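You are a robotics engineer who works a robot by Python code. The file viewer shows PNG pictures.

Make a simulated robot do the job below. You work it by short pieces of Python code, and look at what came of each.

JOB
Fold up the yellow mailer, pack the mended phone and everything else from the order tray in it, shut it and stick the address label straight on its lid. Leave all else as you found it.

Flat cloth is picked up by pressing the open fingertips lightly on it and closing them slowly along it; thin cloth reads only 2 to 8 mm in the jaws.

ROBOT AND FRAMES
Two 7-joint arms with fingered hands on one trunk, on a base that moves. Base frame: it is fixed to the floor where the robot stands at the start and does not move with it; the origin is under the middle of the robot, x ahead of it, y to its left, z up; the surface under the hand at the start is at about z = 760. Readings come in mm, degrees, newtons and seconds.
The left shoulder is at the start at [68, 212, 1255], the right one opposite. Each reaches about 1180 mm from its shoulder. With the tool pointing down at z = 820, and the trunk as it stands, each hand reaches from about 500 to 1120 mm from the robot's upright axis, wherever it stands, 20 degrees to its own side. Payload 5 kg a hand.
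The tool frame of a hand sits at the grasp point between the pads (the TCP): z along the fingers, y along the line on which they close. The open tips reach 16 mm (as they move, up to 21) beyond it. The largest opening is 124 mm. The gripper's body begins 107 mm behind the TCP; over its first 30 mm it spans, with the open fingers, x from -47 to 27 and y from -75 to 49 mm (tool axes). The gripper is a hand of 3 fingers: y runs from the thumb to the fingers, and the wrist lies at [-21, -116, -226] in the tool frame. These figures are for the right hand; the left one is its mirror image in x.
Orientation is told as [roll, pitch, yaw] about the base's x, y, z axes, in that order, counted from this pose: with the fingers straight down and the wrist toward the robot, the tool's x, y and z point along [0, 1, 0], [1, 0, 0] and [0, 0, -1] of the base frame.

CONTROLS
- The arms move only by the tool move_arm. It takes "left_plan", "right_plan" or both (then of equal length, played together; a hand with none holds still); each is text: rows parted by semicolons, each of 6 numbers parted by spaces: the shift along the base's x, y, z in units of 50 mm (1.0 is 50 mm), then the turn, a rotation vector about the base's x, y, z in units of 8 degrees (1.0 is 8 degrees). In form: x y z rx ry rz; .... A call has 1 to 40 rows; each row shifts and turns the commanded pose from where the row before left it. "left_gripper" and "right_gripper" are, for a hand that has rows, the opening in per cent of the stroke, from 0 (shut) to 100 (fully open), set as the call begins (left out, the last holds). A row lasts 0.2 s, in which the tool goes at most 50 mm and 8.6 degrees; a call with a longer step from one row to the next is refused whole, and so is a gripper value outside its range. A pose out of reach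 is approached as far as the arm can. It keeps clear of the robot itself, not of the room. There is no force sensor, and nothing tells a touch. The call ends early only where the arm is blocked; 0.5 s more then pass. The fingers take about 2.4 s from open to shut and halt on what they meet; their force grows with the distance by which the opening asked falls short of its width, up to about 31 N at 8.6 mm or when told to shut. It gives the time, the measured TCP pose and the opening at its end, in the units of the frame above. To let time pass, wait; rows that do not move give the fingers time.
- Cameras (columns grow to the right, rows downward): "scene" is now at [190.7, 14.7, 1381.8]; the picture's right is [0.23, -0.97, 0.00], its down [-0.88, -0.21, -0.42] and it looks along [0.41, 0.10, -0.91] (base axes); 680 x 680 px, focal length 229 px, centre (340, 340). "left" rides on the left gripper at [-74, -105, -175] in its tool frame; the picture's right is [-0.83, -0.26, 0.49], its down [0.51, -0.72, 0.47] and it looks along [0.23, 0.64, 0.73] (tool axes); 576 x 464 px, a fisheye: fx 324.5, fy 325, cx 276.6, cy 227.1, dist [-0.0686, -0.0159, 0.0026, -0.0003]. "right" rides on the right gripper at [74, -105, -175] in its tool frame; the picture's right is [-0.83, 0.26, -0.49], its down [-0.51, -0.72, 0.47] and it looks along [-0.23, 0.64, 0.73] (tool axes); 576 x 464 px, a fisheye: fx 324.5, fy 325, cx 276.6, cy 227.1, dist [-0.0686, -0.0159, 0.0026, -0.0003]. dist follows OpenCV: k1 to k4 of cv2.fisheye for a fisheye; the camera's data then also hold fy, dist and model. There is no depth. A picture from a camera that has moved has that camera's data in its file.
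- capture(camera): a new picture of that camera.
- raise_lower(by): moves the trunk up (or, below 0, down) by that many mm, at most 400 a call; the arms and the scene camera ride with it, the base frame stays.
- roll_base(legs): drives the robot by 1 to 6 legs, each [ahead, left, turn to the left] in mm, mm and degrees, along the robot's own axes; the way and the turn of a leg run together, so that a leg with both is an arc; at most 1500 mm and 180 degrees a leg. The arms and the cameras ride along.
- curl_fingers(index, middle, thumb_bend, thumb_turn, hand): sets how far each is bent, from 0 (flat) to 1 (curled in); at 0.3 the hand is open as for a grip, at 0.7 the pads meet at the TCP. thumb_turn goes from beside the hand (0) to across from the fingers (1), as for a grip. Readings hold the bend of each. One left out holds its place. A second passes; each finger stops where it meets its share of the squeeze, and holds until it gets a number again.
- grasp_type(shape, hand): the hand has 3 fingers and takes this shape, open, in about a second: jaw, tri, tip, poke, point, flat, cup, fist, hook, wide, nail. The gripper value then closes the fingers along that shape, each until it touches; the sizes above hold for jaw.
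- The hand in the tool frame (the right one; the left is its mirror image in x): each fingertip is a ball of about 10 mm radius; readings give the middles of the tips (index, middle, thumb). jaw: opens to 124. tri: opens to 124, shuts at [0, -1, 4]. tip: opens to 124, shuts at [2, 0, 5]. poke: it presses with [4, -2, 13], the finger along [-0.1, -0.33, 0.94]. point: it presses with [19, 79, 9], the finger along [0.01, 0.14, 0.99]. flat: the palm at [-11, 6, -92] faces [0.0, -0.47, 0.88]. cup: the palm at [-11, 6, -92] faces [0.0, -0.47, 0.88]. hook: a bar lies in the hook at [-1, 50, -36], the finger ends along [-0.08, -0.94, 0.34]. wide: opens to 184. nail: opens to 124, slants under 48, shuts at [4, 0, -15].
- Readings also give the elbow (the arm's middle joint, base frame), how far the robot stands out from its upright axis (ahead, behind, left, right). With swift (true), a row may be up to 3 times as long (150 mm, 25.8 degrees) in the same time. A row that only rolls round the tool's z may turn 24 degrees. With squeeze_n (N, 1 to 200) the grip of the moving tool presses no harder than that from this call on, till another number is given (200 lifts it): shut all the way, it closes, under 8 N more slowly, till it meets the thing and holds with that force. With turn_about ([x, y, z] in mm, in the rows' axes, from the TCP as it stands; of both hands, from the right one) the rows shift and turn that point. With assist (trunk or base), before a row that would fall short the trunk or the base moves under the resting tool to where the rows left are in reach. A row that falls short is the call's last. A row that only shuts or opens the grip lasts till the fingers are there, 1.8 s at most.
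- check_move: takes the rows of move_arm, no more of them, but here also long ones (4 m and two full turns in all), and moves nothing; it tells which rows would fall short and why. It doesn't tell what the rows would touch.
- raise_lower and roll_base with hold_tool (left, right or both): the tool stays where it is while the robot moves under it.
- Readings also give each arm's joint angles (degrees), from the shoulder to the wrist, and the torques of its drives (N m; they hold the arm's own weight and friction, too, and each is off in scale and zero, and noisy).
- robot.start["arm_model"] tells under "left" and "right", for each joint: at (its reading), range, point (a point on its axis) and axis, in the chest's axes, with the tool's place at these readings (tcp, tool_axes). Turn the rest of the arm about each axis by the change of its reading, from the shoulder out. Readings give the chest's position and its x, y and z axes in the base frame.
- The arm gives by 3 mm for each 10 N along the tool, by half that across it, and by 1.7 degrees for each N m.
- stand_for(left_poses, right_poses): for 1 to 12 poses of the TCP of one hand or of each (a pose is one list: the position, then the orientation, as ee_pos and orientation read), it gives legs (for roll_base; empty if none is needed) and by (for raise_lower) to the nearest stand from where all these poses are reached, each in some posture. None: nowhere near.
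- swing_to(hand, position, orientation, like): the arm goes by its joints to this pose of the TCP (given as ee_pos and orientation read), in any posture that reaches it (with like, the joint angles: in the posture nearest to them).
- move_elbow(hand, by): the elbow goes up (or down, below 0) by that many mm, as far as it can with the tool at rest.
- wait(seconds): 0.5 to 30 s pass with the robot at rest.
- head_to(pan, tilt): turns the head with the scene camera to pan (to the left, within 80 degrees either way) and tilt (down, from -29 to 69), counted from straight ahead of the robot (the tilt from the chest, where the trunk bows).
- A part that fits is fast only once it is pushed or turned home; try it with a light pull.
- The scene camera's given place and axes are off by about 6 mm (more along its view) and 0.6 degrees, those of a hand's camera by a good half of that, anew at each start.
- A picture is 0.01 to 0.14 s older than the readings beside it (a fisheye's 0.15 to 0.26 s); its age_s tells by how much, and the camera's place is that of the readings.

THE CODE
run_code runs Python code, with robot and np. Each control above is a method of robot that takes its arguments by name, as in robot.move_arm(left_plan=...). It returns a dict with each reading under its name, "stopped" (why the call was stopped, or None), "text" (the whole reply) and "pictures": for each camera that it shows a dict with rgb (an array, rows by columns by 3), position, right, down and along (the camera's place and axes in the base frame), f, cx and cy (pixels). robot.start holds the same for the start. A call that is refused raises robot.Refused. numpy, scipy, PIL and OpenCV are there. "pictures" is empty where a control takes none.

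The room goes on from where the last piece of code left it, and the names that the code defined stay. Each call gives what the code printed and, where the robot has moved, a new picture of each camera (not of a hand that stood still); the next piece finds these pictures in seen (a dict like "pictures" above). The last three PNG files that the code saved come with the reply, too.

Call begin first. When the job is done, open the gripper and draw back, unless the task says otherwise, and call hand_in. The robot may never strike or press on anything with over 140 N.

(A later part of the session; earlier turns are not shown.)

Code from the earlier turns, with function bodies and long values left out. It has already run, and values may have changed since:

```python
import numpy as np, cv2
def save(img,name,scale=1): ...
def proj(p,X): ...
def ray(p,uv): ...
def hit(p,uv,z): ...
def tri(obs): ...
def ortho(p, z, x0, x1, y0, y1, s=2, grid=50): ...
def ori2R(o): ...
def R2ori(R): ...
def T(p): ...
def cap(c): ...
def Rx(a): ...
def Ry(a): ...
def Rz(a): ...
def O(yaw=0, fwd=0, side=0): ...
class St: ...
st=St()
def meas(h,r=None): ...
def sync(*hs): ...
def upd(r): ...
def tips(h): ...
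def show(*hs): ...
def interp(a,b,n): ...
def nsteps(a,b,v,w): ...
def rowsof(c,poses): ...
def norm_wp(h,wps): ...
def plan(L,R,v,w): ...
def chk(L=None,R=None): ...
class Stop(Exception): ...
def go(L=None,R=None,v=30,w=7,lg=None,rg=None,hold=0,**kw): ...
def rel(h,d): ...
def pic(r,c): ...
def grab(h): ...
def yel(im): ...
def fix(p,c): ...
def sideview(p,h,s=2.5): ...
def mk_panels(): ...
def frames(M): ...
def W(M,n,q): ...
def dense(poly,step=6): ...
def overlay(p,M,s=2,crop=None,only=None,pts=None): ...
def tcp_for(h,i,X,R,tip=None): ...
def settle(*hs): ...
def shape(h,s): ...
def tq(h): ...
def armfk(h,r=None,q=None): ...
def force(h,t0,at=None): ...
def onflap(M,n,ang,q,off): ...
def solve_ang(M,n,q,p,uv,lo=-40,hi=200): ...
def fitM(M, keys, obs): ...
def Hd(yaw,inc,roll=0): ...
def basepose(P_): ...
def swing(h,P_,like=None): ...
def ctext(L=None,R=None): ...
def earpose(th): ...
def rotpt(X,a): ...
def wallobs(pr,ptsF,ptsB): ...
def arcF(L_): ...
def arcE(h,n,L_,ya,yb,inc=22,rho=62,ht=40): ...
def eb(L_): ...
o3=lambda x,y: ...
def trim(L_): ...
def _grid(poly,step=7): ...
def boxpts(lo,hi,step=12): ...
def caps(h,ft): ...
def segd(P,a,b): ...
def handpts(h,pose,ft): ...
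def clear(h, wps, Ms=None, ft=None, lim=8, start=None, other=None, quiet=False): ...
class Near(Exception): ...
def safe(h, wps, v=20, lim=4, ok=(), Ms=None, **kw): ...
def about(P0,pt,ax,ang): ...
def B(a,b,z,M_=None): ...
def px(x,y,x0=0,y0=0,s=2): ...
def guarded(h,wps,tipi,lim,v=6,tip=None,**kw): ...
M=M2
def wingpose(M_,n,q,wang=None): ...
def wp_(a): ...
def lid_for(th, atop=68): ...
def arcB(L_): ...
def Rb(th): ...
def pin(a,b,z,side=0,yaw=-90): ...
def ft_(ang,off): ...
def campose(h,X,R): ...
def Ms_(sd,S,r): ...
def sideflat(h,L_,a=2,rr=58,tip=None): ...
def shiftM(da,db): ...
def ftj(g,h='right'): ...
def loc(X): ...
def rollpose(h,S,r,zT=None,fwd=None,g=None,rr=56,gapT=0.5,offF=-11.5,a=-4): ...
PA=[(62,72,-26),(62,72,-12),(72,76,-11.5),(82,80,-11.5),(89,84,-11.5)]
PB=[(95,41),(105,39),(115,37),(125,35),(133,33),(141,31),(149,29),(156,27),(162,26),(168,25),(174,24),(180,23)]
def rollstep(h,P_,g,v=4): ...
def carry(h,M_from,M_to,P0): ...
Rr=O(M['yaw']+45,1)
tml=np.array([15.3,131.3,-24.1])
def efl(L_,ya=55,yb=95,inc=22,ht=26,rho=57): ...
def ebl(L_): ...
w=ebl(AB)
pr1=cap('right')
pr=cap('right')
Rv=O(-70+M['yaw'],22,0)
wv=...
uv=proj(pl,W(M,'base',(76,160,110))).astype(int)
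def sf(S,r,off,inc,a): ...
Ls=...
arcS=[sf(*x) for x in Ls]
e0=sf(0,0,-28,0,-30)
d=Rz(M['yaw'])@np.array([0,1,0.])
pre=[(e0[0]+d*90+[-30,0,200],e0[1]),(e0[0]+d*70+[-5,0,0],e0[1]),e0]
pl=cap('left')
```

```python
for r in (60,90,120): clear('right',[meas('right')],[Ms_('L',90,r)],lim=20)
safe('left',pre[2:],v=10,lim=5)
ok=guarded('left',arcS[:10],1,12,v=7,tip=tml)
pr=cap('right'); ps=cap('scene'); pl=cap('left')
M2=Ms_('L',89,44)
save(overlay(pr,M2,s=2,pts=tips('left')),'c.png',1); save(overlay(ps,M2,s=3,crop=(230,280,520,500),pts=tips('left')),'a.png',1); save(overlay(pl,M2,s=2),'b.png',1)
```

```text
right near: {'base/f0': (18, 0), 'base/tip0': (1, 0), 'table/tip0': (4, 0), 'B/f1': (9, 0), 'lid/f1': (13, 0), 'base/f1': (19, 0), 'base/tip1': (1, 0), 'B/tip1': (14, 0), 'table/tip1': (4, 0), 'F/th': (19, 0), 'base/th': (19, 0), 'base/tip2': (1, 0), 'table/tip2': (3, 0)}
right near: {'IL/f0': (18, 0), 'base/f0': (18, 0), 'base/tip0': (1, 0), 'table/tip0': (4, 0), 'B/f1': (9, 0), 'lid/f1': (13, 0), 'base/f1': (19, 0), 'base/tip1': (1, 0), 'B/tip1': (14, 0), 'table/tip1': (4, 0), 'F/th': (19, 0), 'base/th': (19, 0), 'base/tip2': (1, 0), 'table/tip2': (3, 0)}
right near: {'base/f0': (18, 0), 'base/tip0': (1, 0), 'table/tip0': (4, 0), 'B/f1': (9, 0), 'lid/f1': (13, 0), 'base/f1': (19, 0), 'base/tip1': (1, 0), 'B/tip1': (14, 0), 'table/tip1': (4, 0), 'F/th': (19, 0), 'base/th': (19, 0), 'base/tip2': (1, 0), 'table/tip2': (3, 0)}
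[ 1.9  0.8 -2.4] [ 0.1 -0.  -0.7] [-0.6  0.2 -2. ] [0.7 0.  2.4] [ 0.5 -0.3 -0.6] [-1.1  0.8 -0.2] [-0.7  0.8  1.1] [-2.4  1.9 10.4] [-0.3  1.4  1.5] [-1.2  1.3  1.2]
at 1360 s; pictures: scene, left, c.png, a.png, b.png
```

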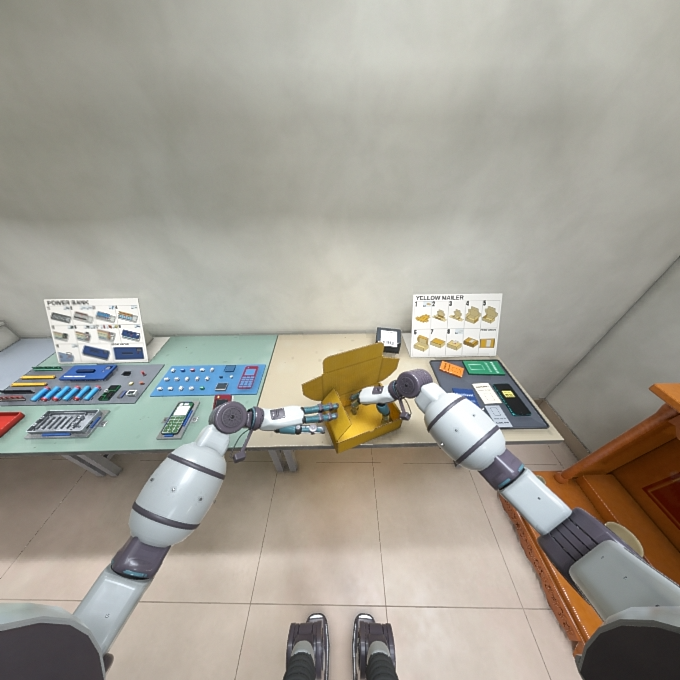

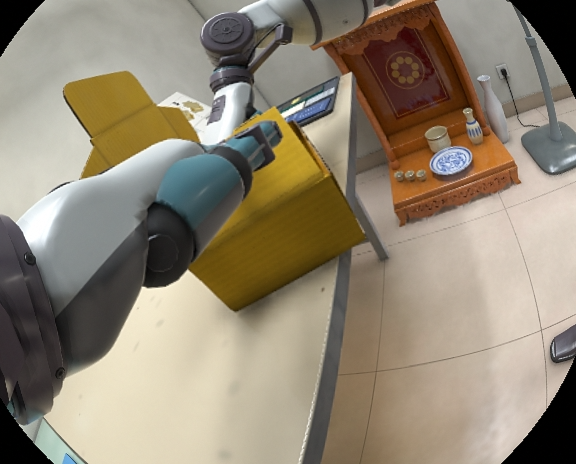

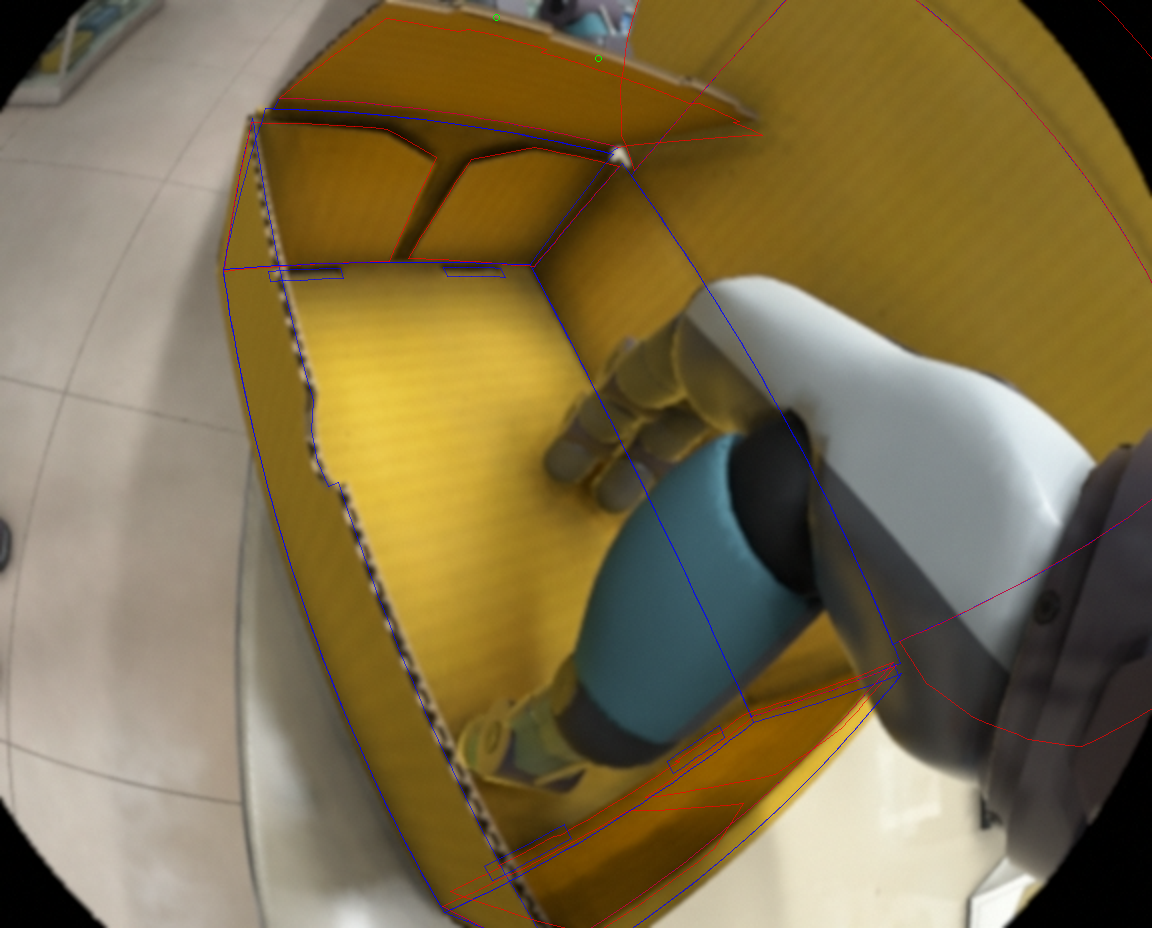

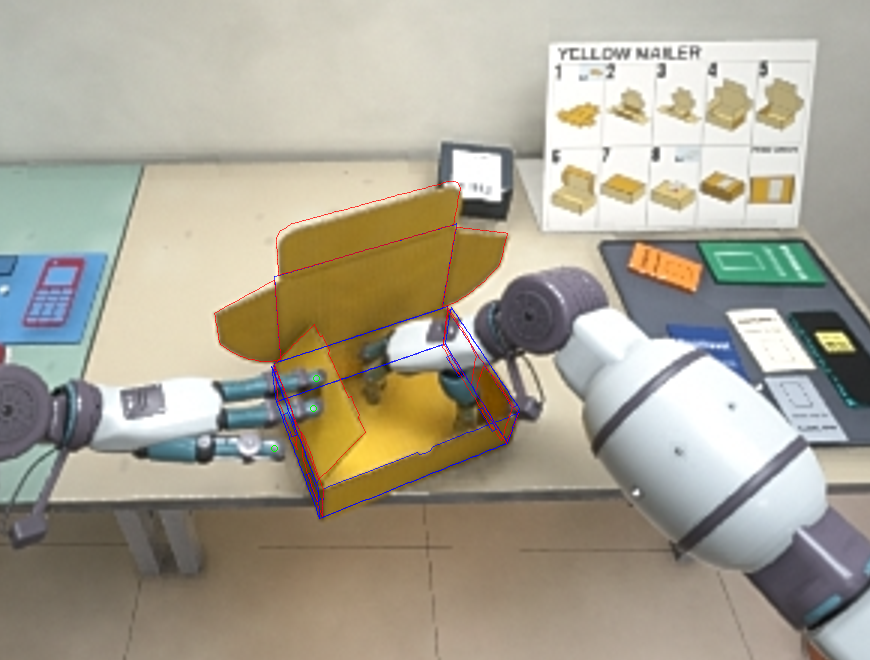

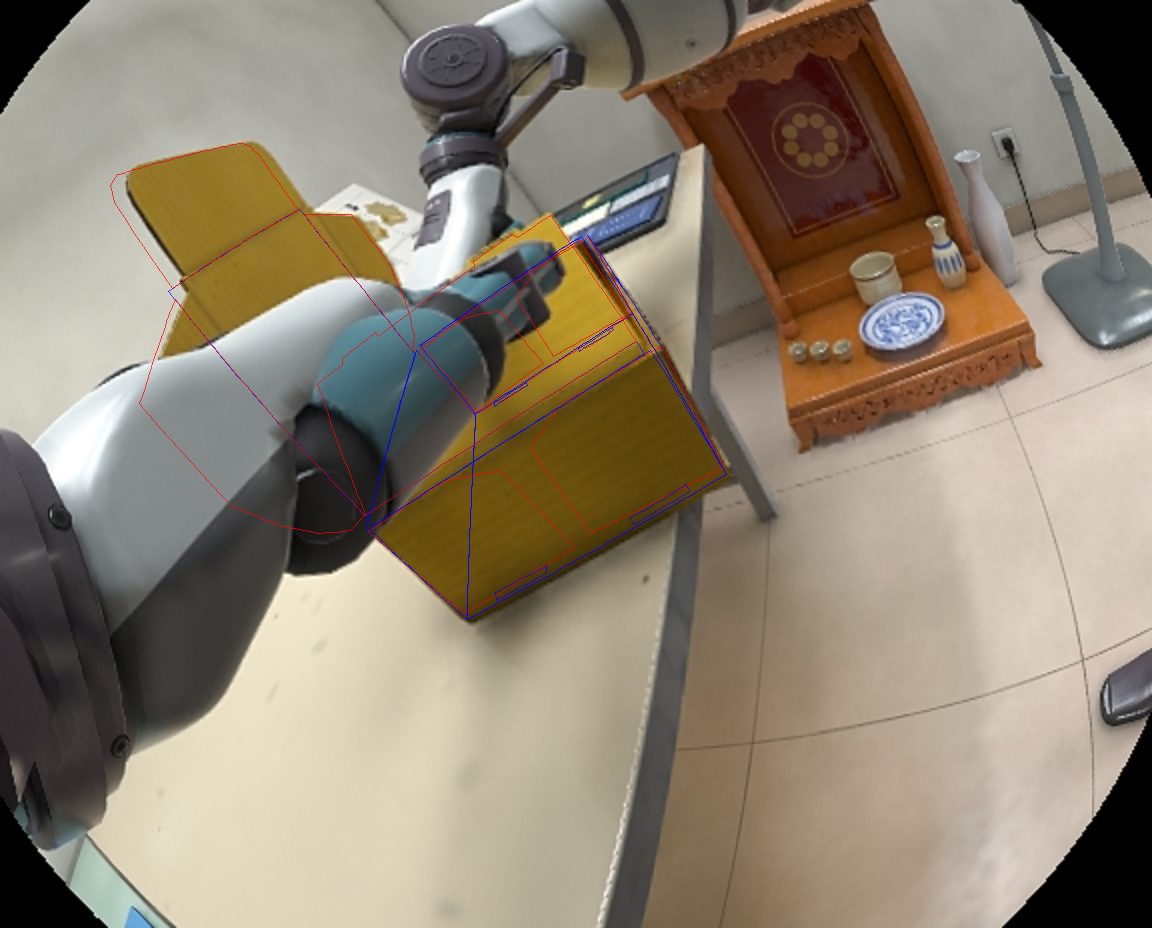

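```python
ok=guarded('left',arcS[10:],1,13,v=5,tip=tml)
pr1=cap('right'); save(overlay(pr1,Ms_('L',89,102),s=2),'a.png',1)
assert ok
upd(robot.wait(seconds=1))
back=[sf(*x,8) for x in [(89,92,-12,32),(86,80,-12,26),(80,72,-12,22),(72,68,-12,18),(64,62,-12,14),(58,55,-16,10),(52,45,-36,8)]]
go(L=back,v=5)
M.update(SL=62,PL=36,IL=36)
safe('left',[rel('left',[-15,45,90])],v=20,lim=8)
shape('left','jaw'); upd(robot.wait(seconds=1.5)); go(L=rel('left',[0,0,0]),lg=58,hold=6); print(st.r['left_fingertips'],ftj(58,'left'))
pr=cap('right'); ps=cap('scene')
save(overlay(pr,M,s=2),'c.png',1); save(overlay(ps,M,s=3,crop=(230,280,520,500)),'b.png',1)
wA=[rollpose('left',S,r,fwd=33,g=58,offF=o)[0] for S,r,o in PA]
clear('left',wA,[Ms_('L',S,r) for S,r,o in PA],ft=ftj(58,'left'),lim=12)
wB=[rollpose('left',89.5,r,zT=z) for r,z in PB]
for (r,z),(P_,g,f) in list(zip(PB,wB))[::2]+[(PB[-1],wB[-1])]:
    print(r,np.round(loc(P_[0]),1),round(g,1),round(f,1),end=' '); clear('left',[P_],[Ms_('L',89.5,r)],ft=ftj(g,'left'),lim=12)
pre=[(wA[0][0]+Rz(M['yaw'])@[0,40,40],wA[0][1]),wA[0]]
clear('left',pre,lim=15)
ctext(L=pre+wA[1:]+[w[0] for w in wB])
```

```text
[-2.3 -0.   2.9] [0.4 1.1 0.4] [-0.1 -1.6  1.2] [-0.2 -0.   3.4] 
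[[-7.7, 45.2, 5.1], [15.7, 44.5, 4.9], [0.6, -45.7, 3.0]] [[-8.3, 46.260000000000005, 5], [15.7, 46.260000000000005, 5], [0, -46.760000000000005, 3.5]]
left near: {'IL/tip0': (1, 4), 'IL/tip1': (1, 4), 'SL/tip2': (10, 4)}
95 [ -4.  101.3  69.5] 53.8 33.6 left near: {'IL/tip0': (1, 0), 'IL/tip1': (1, 0), 'eFL/tip2': (8, 0), 'eBL/tip2': (9, 0), 'SL/tip2': (2, 0)}
115 [ -4.  100.7  57.5] 47.1 23.6 left near: {'IL/tip0': (1, 0), 'IL/tip1': (1, 0), 'SL/th': (11, 0), 'eFL/tip2': (8, 0), 'eBL/tip2': (8, 0), 'SL/tip2': (2, 0)}
133 [ -4.  103.1  47. ] 38.7 15.4 left near: {'IL/tip0': (1, 0), 'IL/tip1': (1, 0), 'SL/th': (10, 0), 'eFL/tip2': (8, 0), 'eBL/tip2': (8, 0), 'SL/tip2': (2, 0)}
149 [ -4.  107.4  38.4] 29.4 9.1 left near: {'IL/tip0': (1, 0), 'IL/tip1': (1, 0), 'SL/th': (8, 0), 'eFL/tip2': (7, 0), 'eBL/tip2': (8, 0), 'SL/tip2': (2, 0)}
162 [ -4.  112.1  32.8] 20.7 4.6 left near: {'IL/tip0': (1, 0), 'IL/tip1': (1, 0), 'SL/th': (8, 0), 'eFL/tip2': (7, 0), 'eBL/tip2': (7, 0), 'SL/tip2': (1, 0)}
174 [ -4.  117.1  29. ] 11.8 0.3 left near: {'IL/f0': (11, 0), 'eFL/tip0': (7, 0), 'IL/tip0': (1, 0), 'eBL/tip1': (10, 0), 'IL/tip1': (1, 0), 'SL/th': (7, 0), 'PL/th': (10, 0), 'eFL/tip2': (7, 0), 'eBL/tip2': (7, 0), 'SL/tip2': (1, 0)}
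180 [ -4.  119.8  27.5] 7.2 -1.4 left near: {'eFL/f0': (10, 0), 'IL/f0': (9, 0), 'base/tip0': (12, 0), 'eFL/tip0': (2, 0), 'SL/tip0': (7, 0), 'IL/tip0': (1, 0), 'base/tip1': (11, 0), 'eFL/tip1': (11, 0), 'eBL/tip1': (4, 0), 'SL/tip1': (7, 0), 'IL/tip1': (1, 0), 'SL/th': (7, 0), 'PL/th': (10, 0), 'eFL/tip2': (7, 0), 'eBL/tip2': (7, 0), 'SL/tip2': (2, 0), 'IL/tip2': (8, 0)}
left near: {}
every row is in reach
at 1376 s; pictures: scene, left, a.png, c.png, b.png
```

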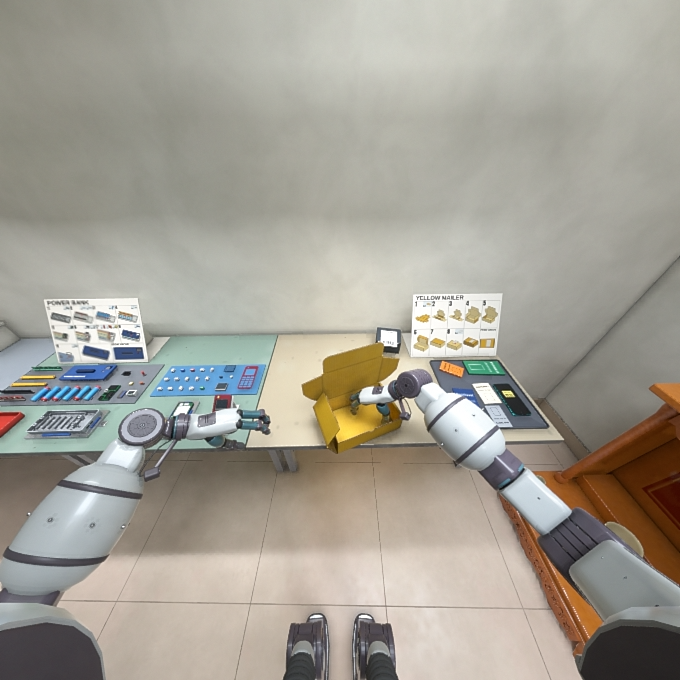

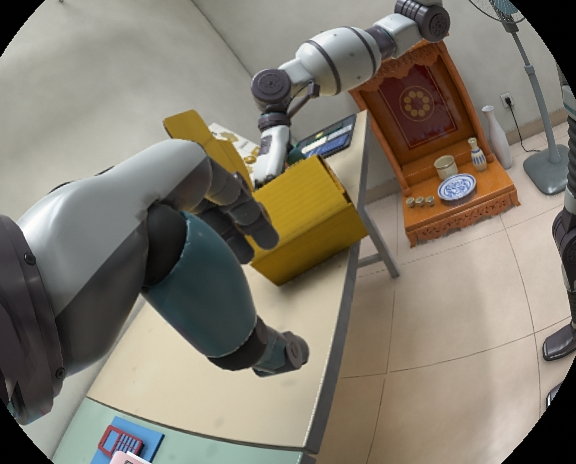

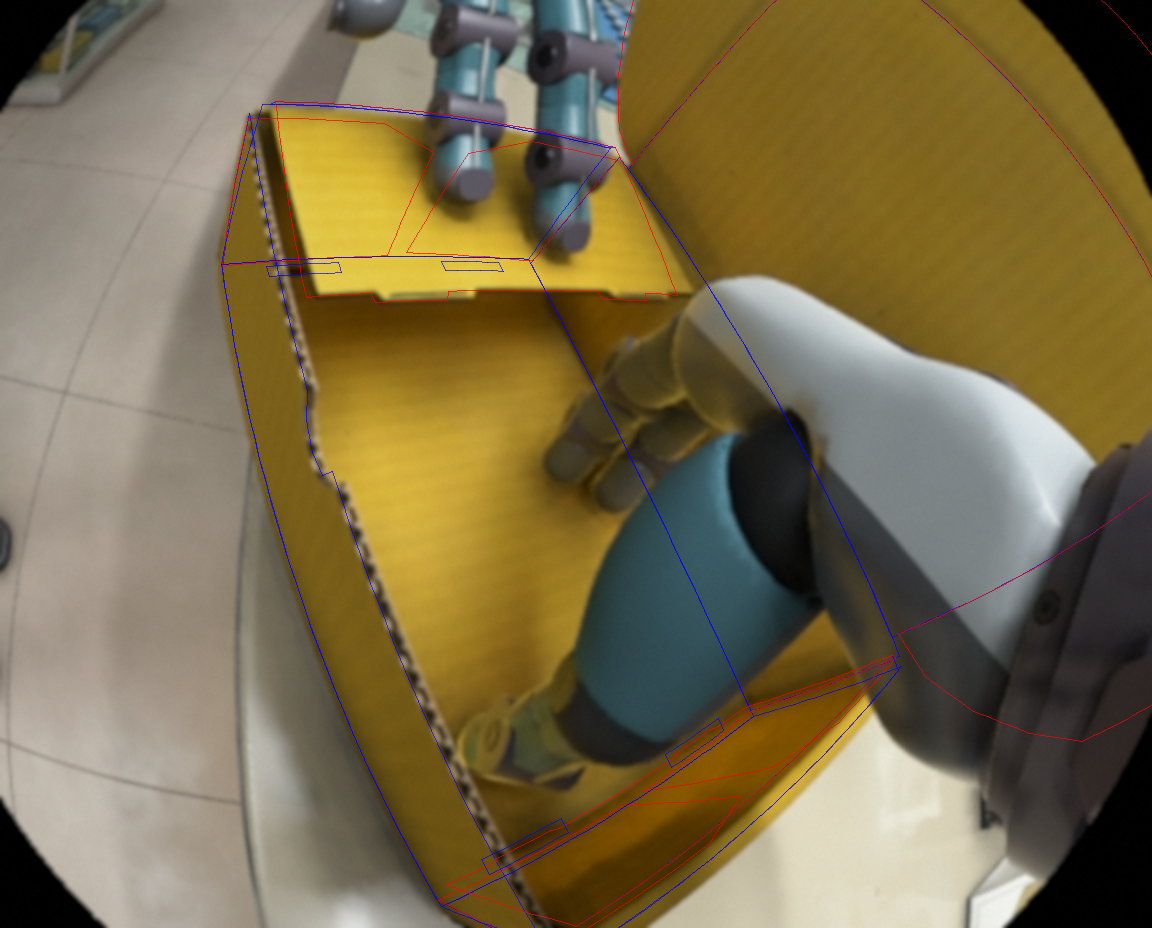

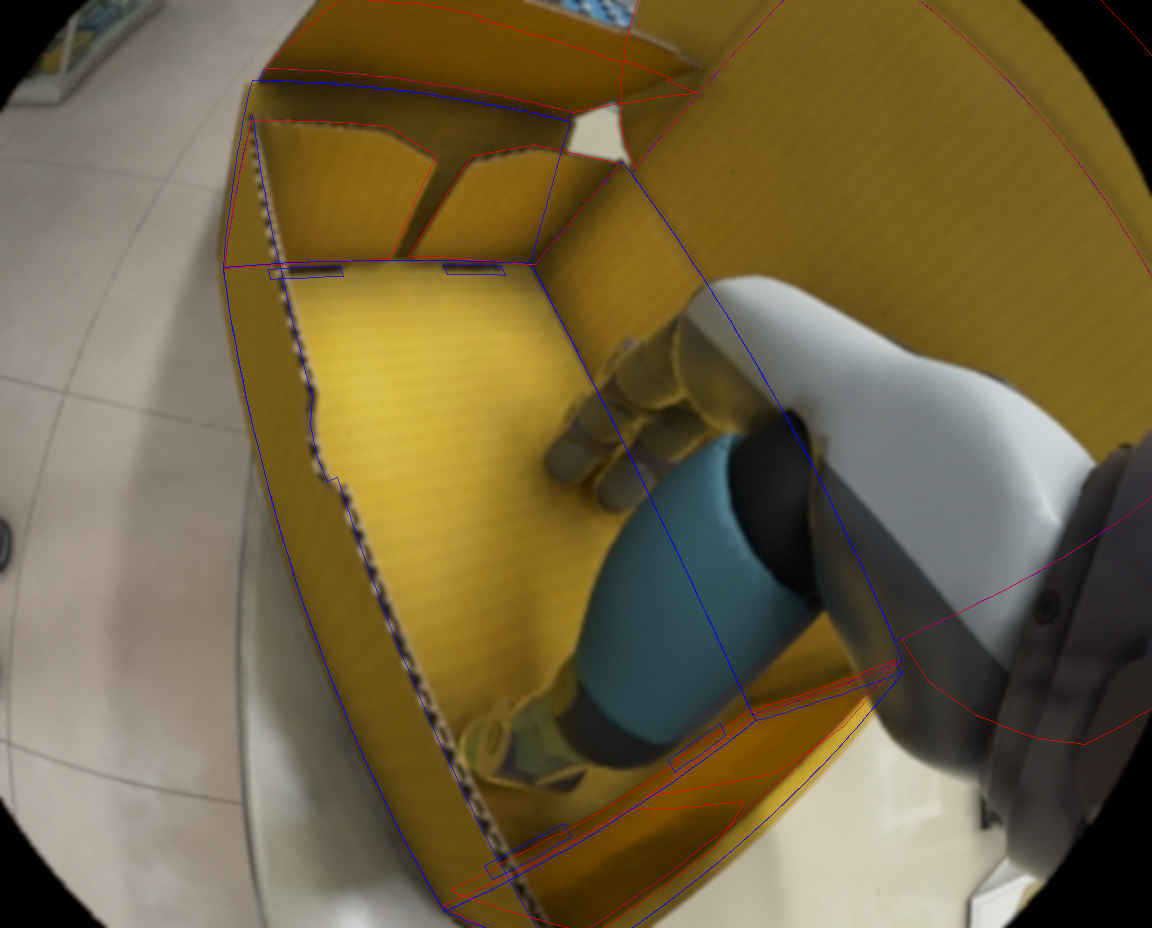

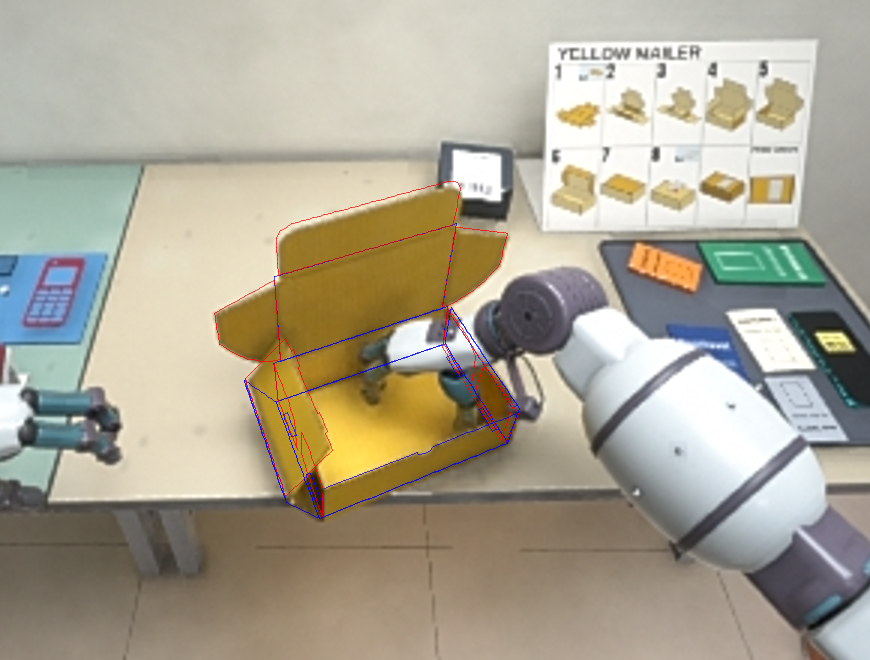

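```python
M.update(PL=32,IL=32)
PA2=[(62,64,-26),(62,66,-12),(72,74,-11.5),(82,80,-11.5),(89,84,-11.5)]
wA=[rollpose('left',S,r,fwd=33,g=58,offF=o)[0] for S,r,o in PA2]
pre=[(wA[0][0]+Rz(M['yaw'])@[0,40,30],wA[0][1]),wA[0]]
safe('left',pre,v=14,lim=5); show('left')
assert guarded('left',wA[1:],1,10,v=5,tip=np.array(ftj(58,'left')[1]))
for P_,g,f in wB[:10]: rollstep('left',P_,g)
pr=cap('right'); pl=cap('left')
M2=Ms_('L',89,167)
save(overlay(pr,M2,s=2),'c.png',1); save(overlay(pl,M2,s=2),'b.png',1)
```

```text
left pos [195.7 313.5 879. ] err [-0.1 -0.6  2.1] rerr [ 0.3  0.4 -0.4] gap 70.4 tips [[203.4, 272.6, 899.1], [225.0, 281.8, 898.8], [181.4, 348.4, 851.5]] q [4.8, 25.3, -7.0, 110.0, 84.1, -62.2, -62.7] elb [-287.2  625.3  943.1]
[-1.1  1.5 -0.4] [0.6 1.2 0.1] [ 0.8 -0.6  1.3] [-1.   0.3  2.1] 
g 53.8 gap 66.9 tips [[-12.5, 62.1, 90.1], [10.7, 62.2, 89.9], [-4.1, 136.0, 42.1]] err [-0.2 -0.5  1.4]
g 50.8 gap 62.7 tips [[-14.1, 61.3, 80.0], [10.5, 61.4, 80.2], [-5.3, 134.2, 40.7]] err [-1.6 -1.5  1.5]
g 47.1 gap 58.9 tips [[-13.3, 63.4, 70.2], [10.1, 64.0, 70.1], [-4.5, 136.1, 40.1]] err [-1.3  0.7  1.7]
g 42.7 gap 51.0 tips [[-14.6, 66.6, 58.7], [10.7, 67.7, 59.5], [-6.9, 133.7, 39.1]] err [-1.8  0.   0.9]
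g 38.7 gap 48.4 tips [[-13.1, 69.6, 51.9], [11.6, 68.4, 52.8], [-5.3, 134.0, 37.1]] err [-1.  -0.3  1.8]
g 34.3 gap 42.9 tips [[-12.7, 74.9, 45.4], [10.4, 73.7, 46.1], [-4.5, 133.9, 34.1]] err [-0.7 -0.1  1.2]
g 29.4 gap 36.9 tips [[-12.8, 82.4, 39.7], [11.5, 81.7, 40.0], [-5.4, 132.7, 32.5]] err [-0.7  1.2  1.2]
g 24.9 gap 26.7 tips [[-13.3, 86.5, 32.6], [11.7, 86.4, 33.3], [-4.8, 131.7, 28.5]] err [-0.3 -0.1  0.1]
g 20.7 gap 26.6 tips [[-12.3, 90.2, 30.6], [12.6, 91.1, 30.6], [-3.1, 132.1, 27.2]] err [0.3 1.1 0.1]
g 16.4 gap 24.0 tips [[-14.0, 92.3, 29.8], [10.2, 91.6, 29.7], [-4.7, 132.1, 29.6]] err [-0.6 -0.9  2.3]
at 1407 s; pictures: scene, left, c.png, b.png
```

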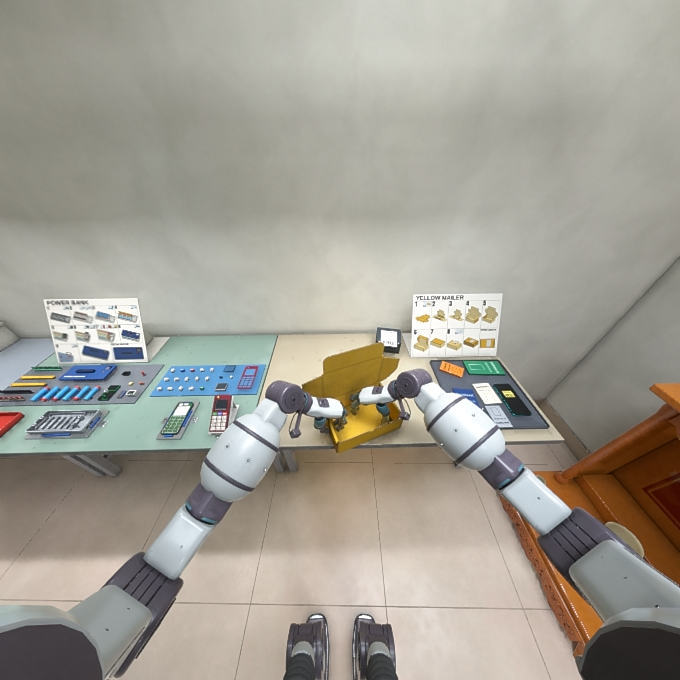

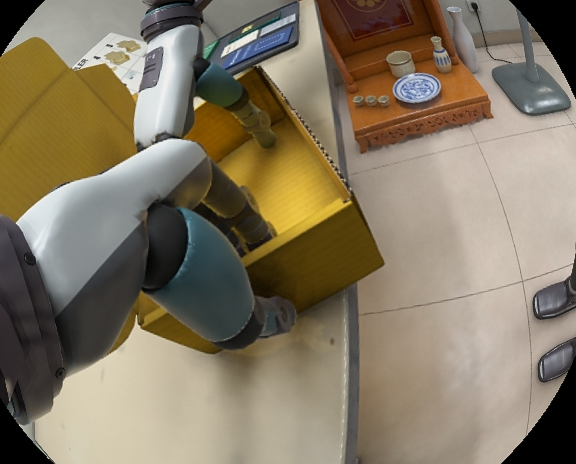

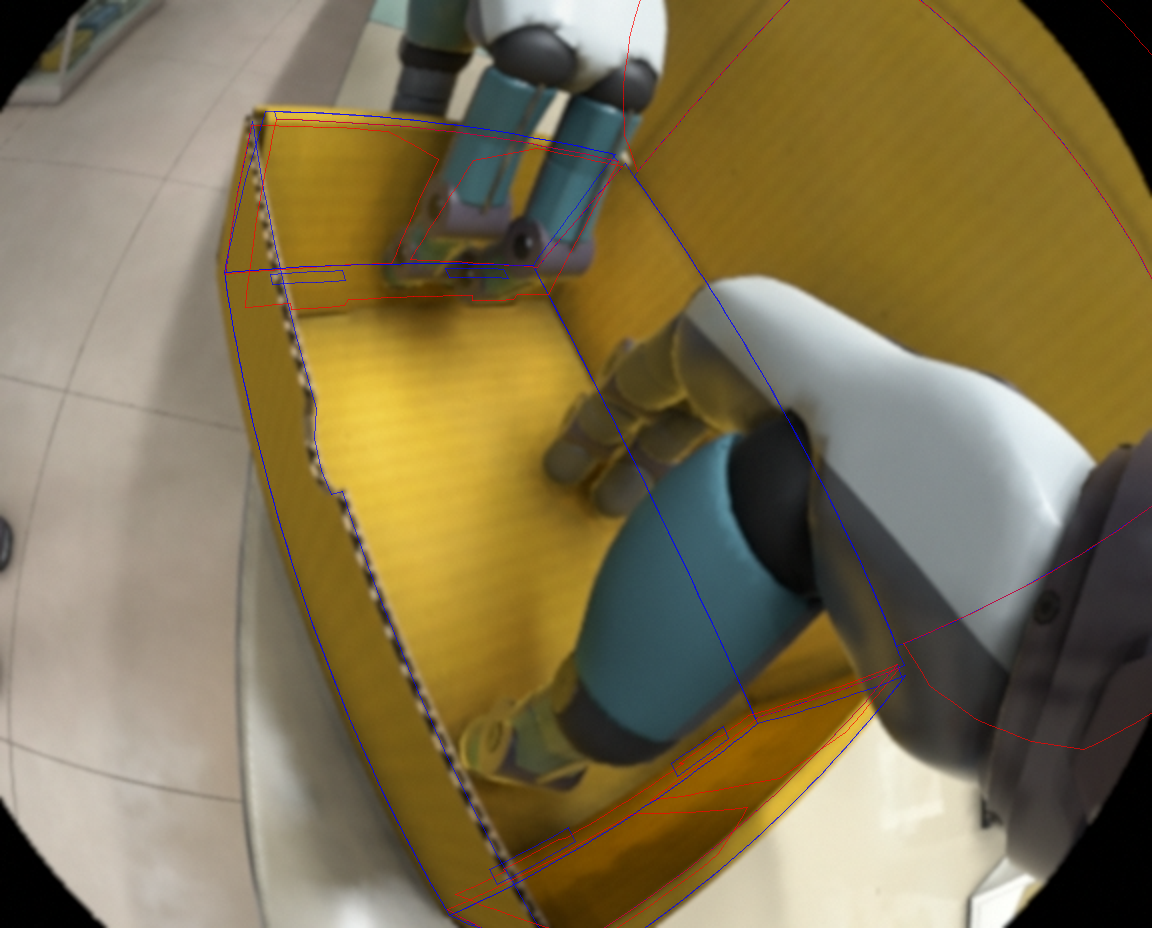

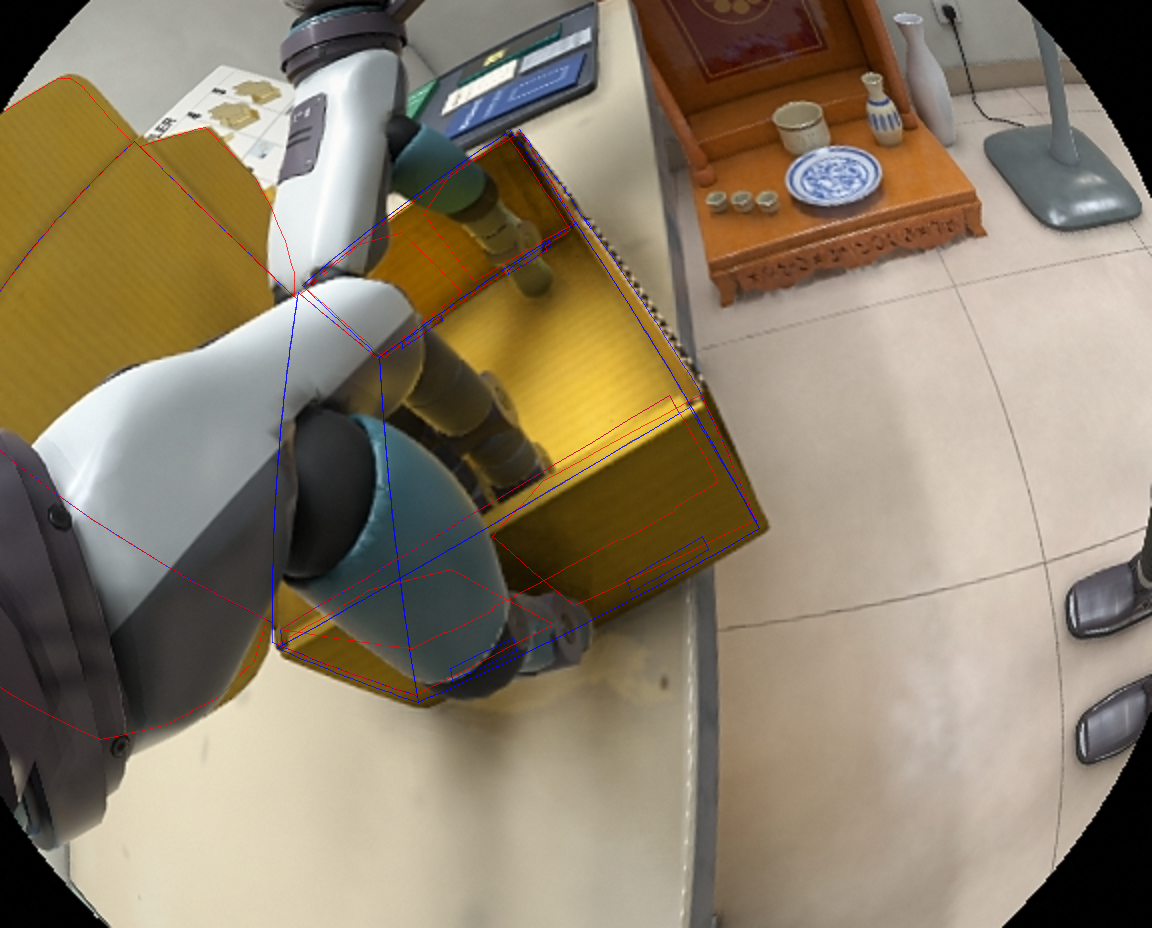

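```python
for P_,g,f in wB[10:]: rollstep('left',P_,g)
P_=wB[-1][0]
rollstep('left',P_,3.5); rollstep('left',P_,0)
upd(robot.wait(seconds=1.0)); print(st.r['left_finger_gap'])
pr=cap('right')
M2=Ms_('L',90,180)
save(overlay(pr,M2,s=4,crop=(100,30,350,200),only=['base','IL']),'b.png',1); save(overlay(pr,None,s=4,crop=(100,30,350,200)),'a.png',1)
```

```text
g 11.8 gap 21.4 tips [[-14.1, 98.3, 28.8], [9.2, 99.6, 27.9], [-5.7, 131.9, 29.4]] err [-1.  -0.   2.2]
g 7.2 gap 15.2 tips [[-10.9, 107.5, 26.7], [10.2, 107.0, 27.1], [-4.3, 130.8, 29.3]] err [-0.3  0.9  2.4]
g 3.5 gap 11.7 tips [[-13.6, 108.1, 26.8], [10.6, 107.1, 27.1], [-5.5, 131.8, 28.5]] err [-1.8  1.1  2.9]
g 0.0 gap 10.7 tips [[-14.7, 107.5, 25.8], [9.8, 107.6, 27.4], [-4.9, 131.7, 28.7]] err [-1.2  1.   3.1]
10.7
at 1414 s; pictures: scene, left, b.png, a.png
```

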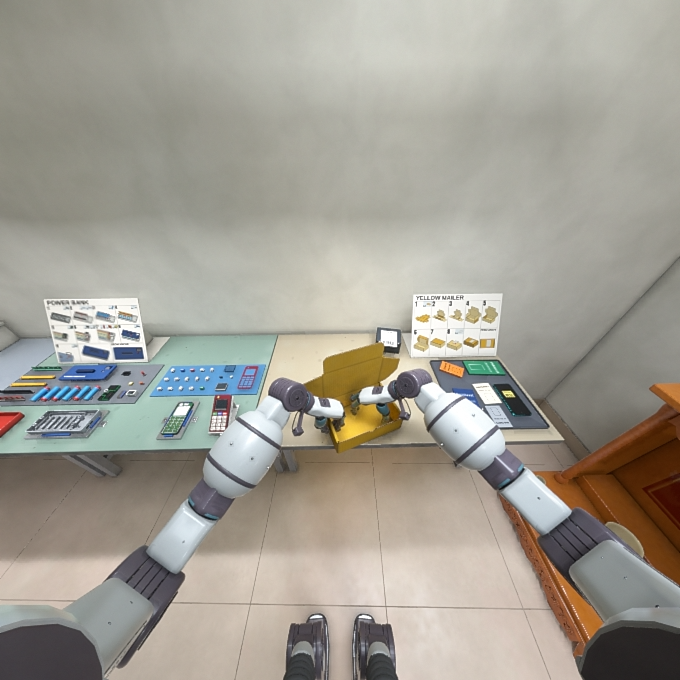

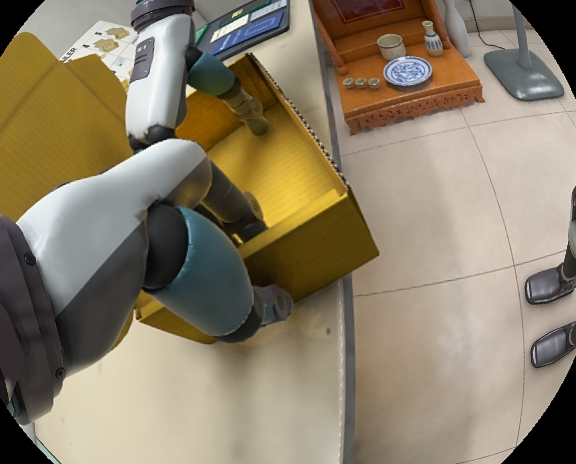

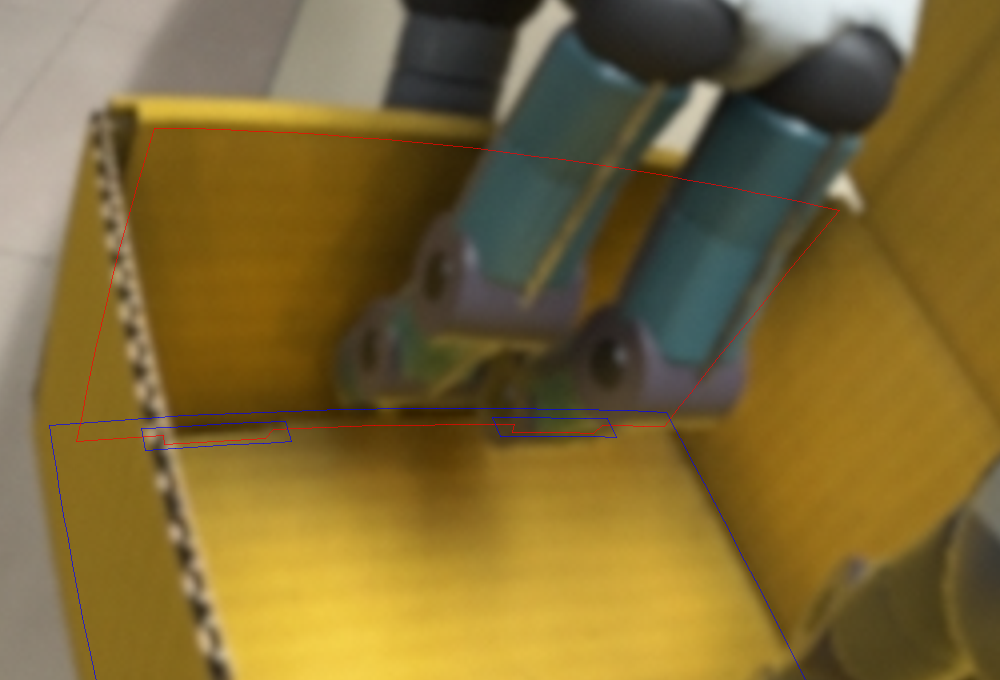

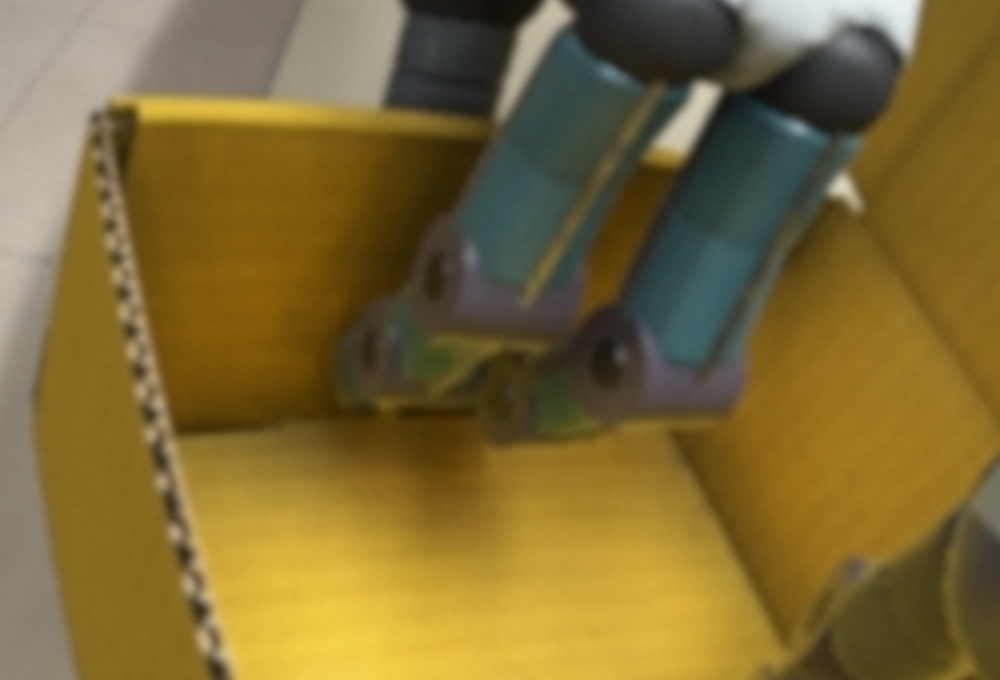

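```python
rollstep('left',P_,8); rollstep('left',P_,16); rollstep('left',P_,30)
upd(robot.wait(seconds=1.5))
pr=cap('right'); pl=cap('left')
save(overlay(pr,None,s=4,crop=(100,30,350,200)),'a.png',1); save(overlay(pl,M2,s=2),'b.png',1)
```

```text
g 8.0 gap 12.8 tips [[-13.3, 106.2, 25.9], [10.3, 107.2, 26.8], [-5.4, 133.0, 27.5]] err [-1.8  0.4  2.5]
g 16.0 gap 18.2 tips [[-11.5, 100.3, 24.8], [11.3, 99.7, 25.0], [-4.9, 138.7, 26.2]] err [-0.7 -1.1  1.6]
g 30.0 gap 35.6 tips [[-12.6, 90.6, 22.9], [11.6, 91.1, 23.1], [-4.1, 147.4, 26.3]] err [-1.  -1.1  1.3]
at 1420 s; pictures: scene, left, a.png, b.png
```

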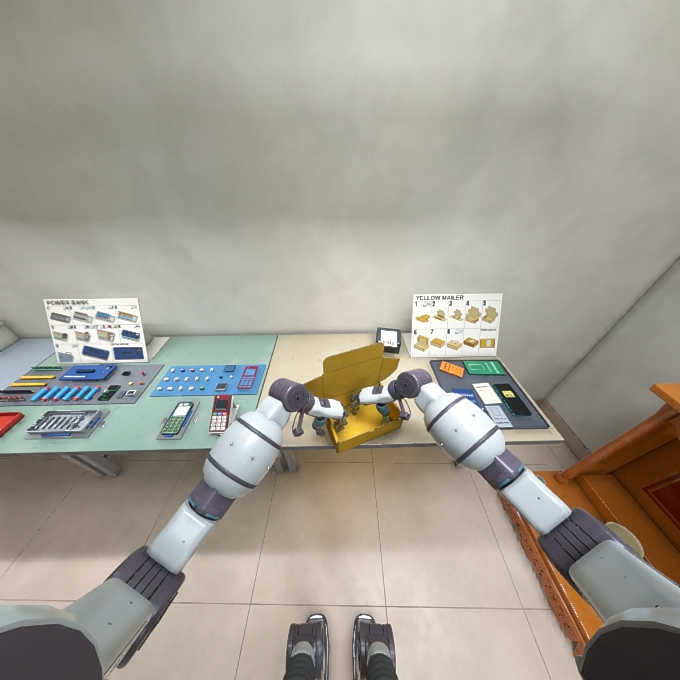

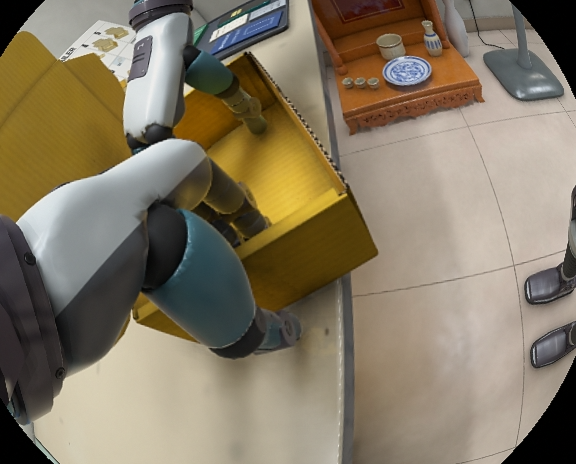

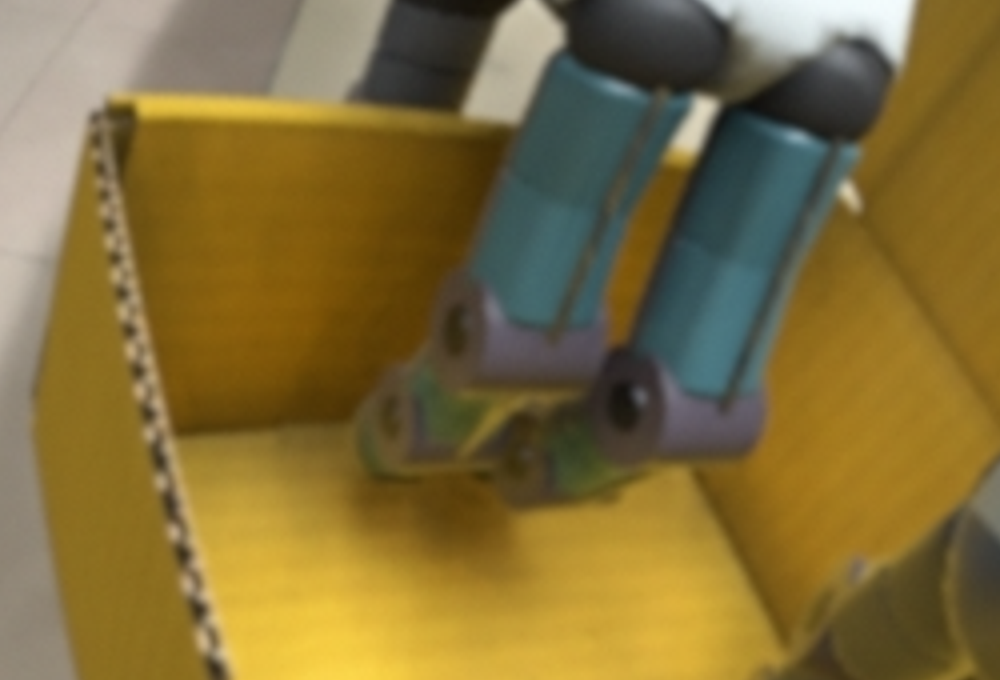

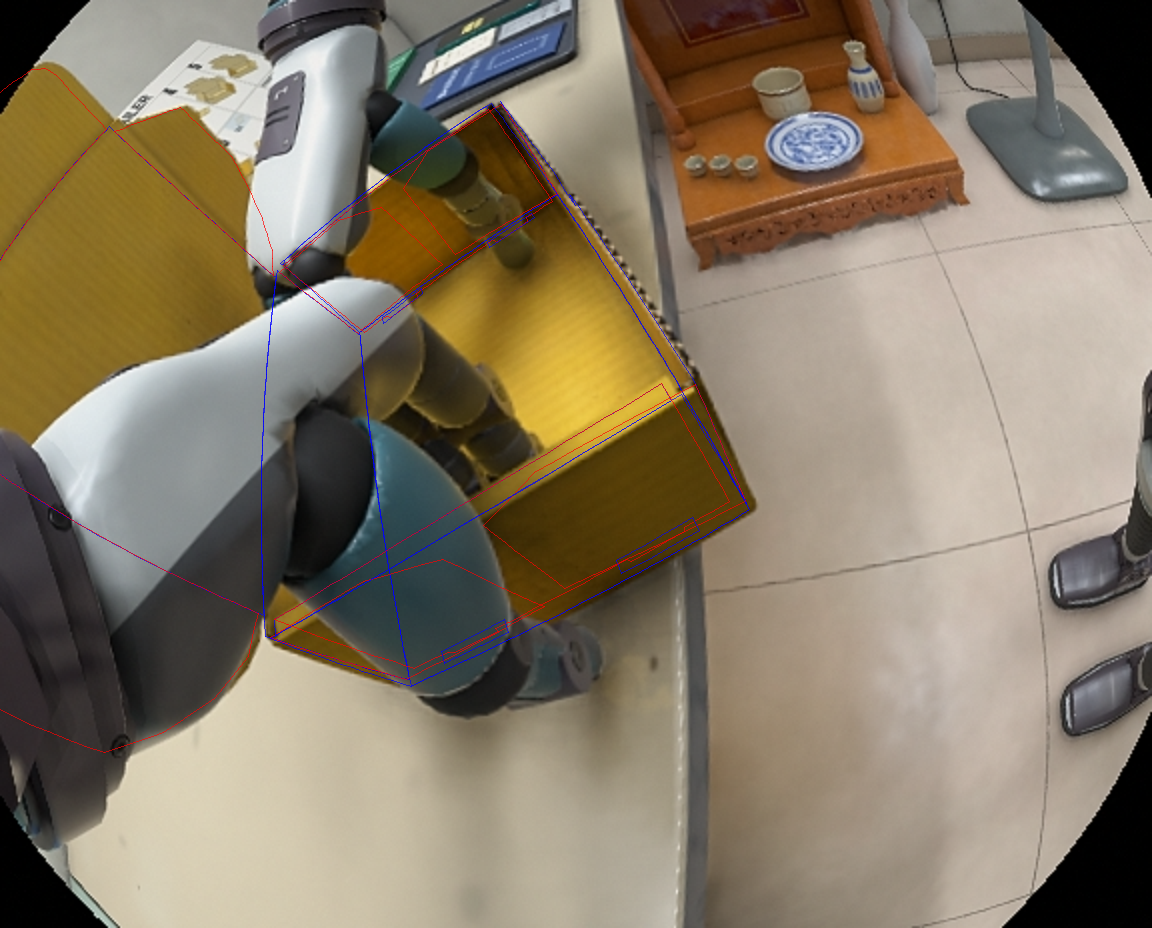

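```python
M.update(SL=90,PL=90,IL=90,eFL=90,eBL=90); shiftM(0.5,0.5)
go(R=rel('right',[0,0,14]),v=4); settle('right')
safe('right',[(B(-4,-42,880),Rr),(B(-50,-120,930),O(M['yaw']+35,8)),((230,-170,960),O(30,10))],v=20,lim=4)
P_=(B(-4,120.3,762+28),O(-90+M['yaw'],0))
go(L=P_,v=4); rollstep('left',P_,10); go(L=P_,lg=0,hold=4,squeeze_n=22); print(st.r['left_finger_gap'])
P0=(st.cmd['left'][0]+[0,0,1.0],st.cmd['left'][1])
path=[dict(M,u=305,v=115,yaw=10),dict(M,u=335,v=90,yaw=0)]
wps=[carry('left',M,Mt,P0) for Mt in path]
ctext(L=wps)
go(L=wps,v=8,w=2,hold=2)
go(L=rel('left',[0,0,-1.5]),v=3,hold=1)
M.update(u=335,v=90,yaw=0)
go(L=rel('left',[0,0,0]),lg=14,hold=2,squeeze_n=200); go(L=rel('left',[0,0,0]),lg=30,hold=2); settle('left')
safe('left',[rel('left',[0,0,85])],v=12,lim=1)
safe('left',[((200,400,950),O(-55,12))],v=22,lim=6)
pr=cap('right'); ps=cap('scene'); pl=cap('left')
save(overlay(pr,M,s=2),'c.png',1); save(overlay(ps,M,s=3,crop=(230,280,570,500)),'a.png',1); save(overlay(pl,M,s=2),'b.png',1)
```

```text
g 10.0 gap 13.3 tips [[-14.1, 106.4, 25.9], [8.7, 106.0, 26.0], [-6.6, 132.9, 27.9]] err [-1.4  0.3  1.7]
11.4
every row is in reach
at 1445 s; pictures: scene, right, left, c.png, a.png, b.png
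```

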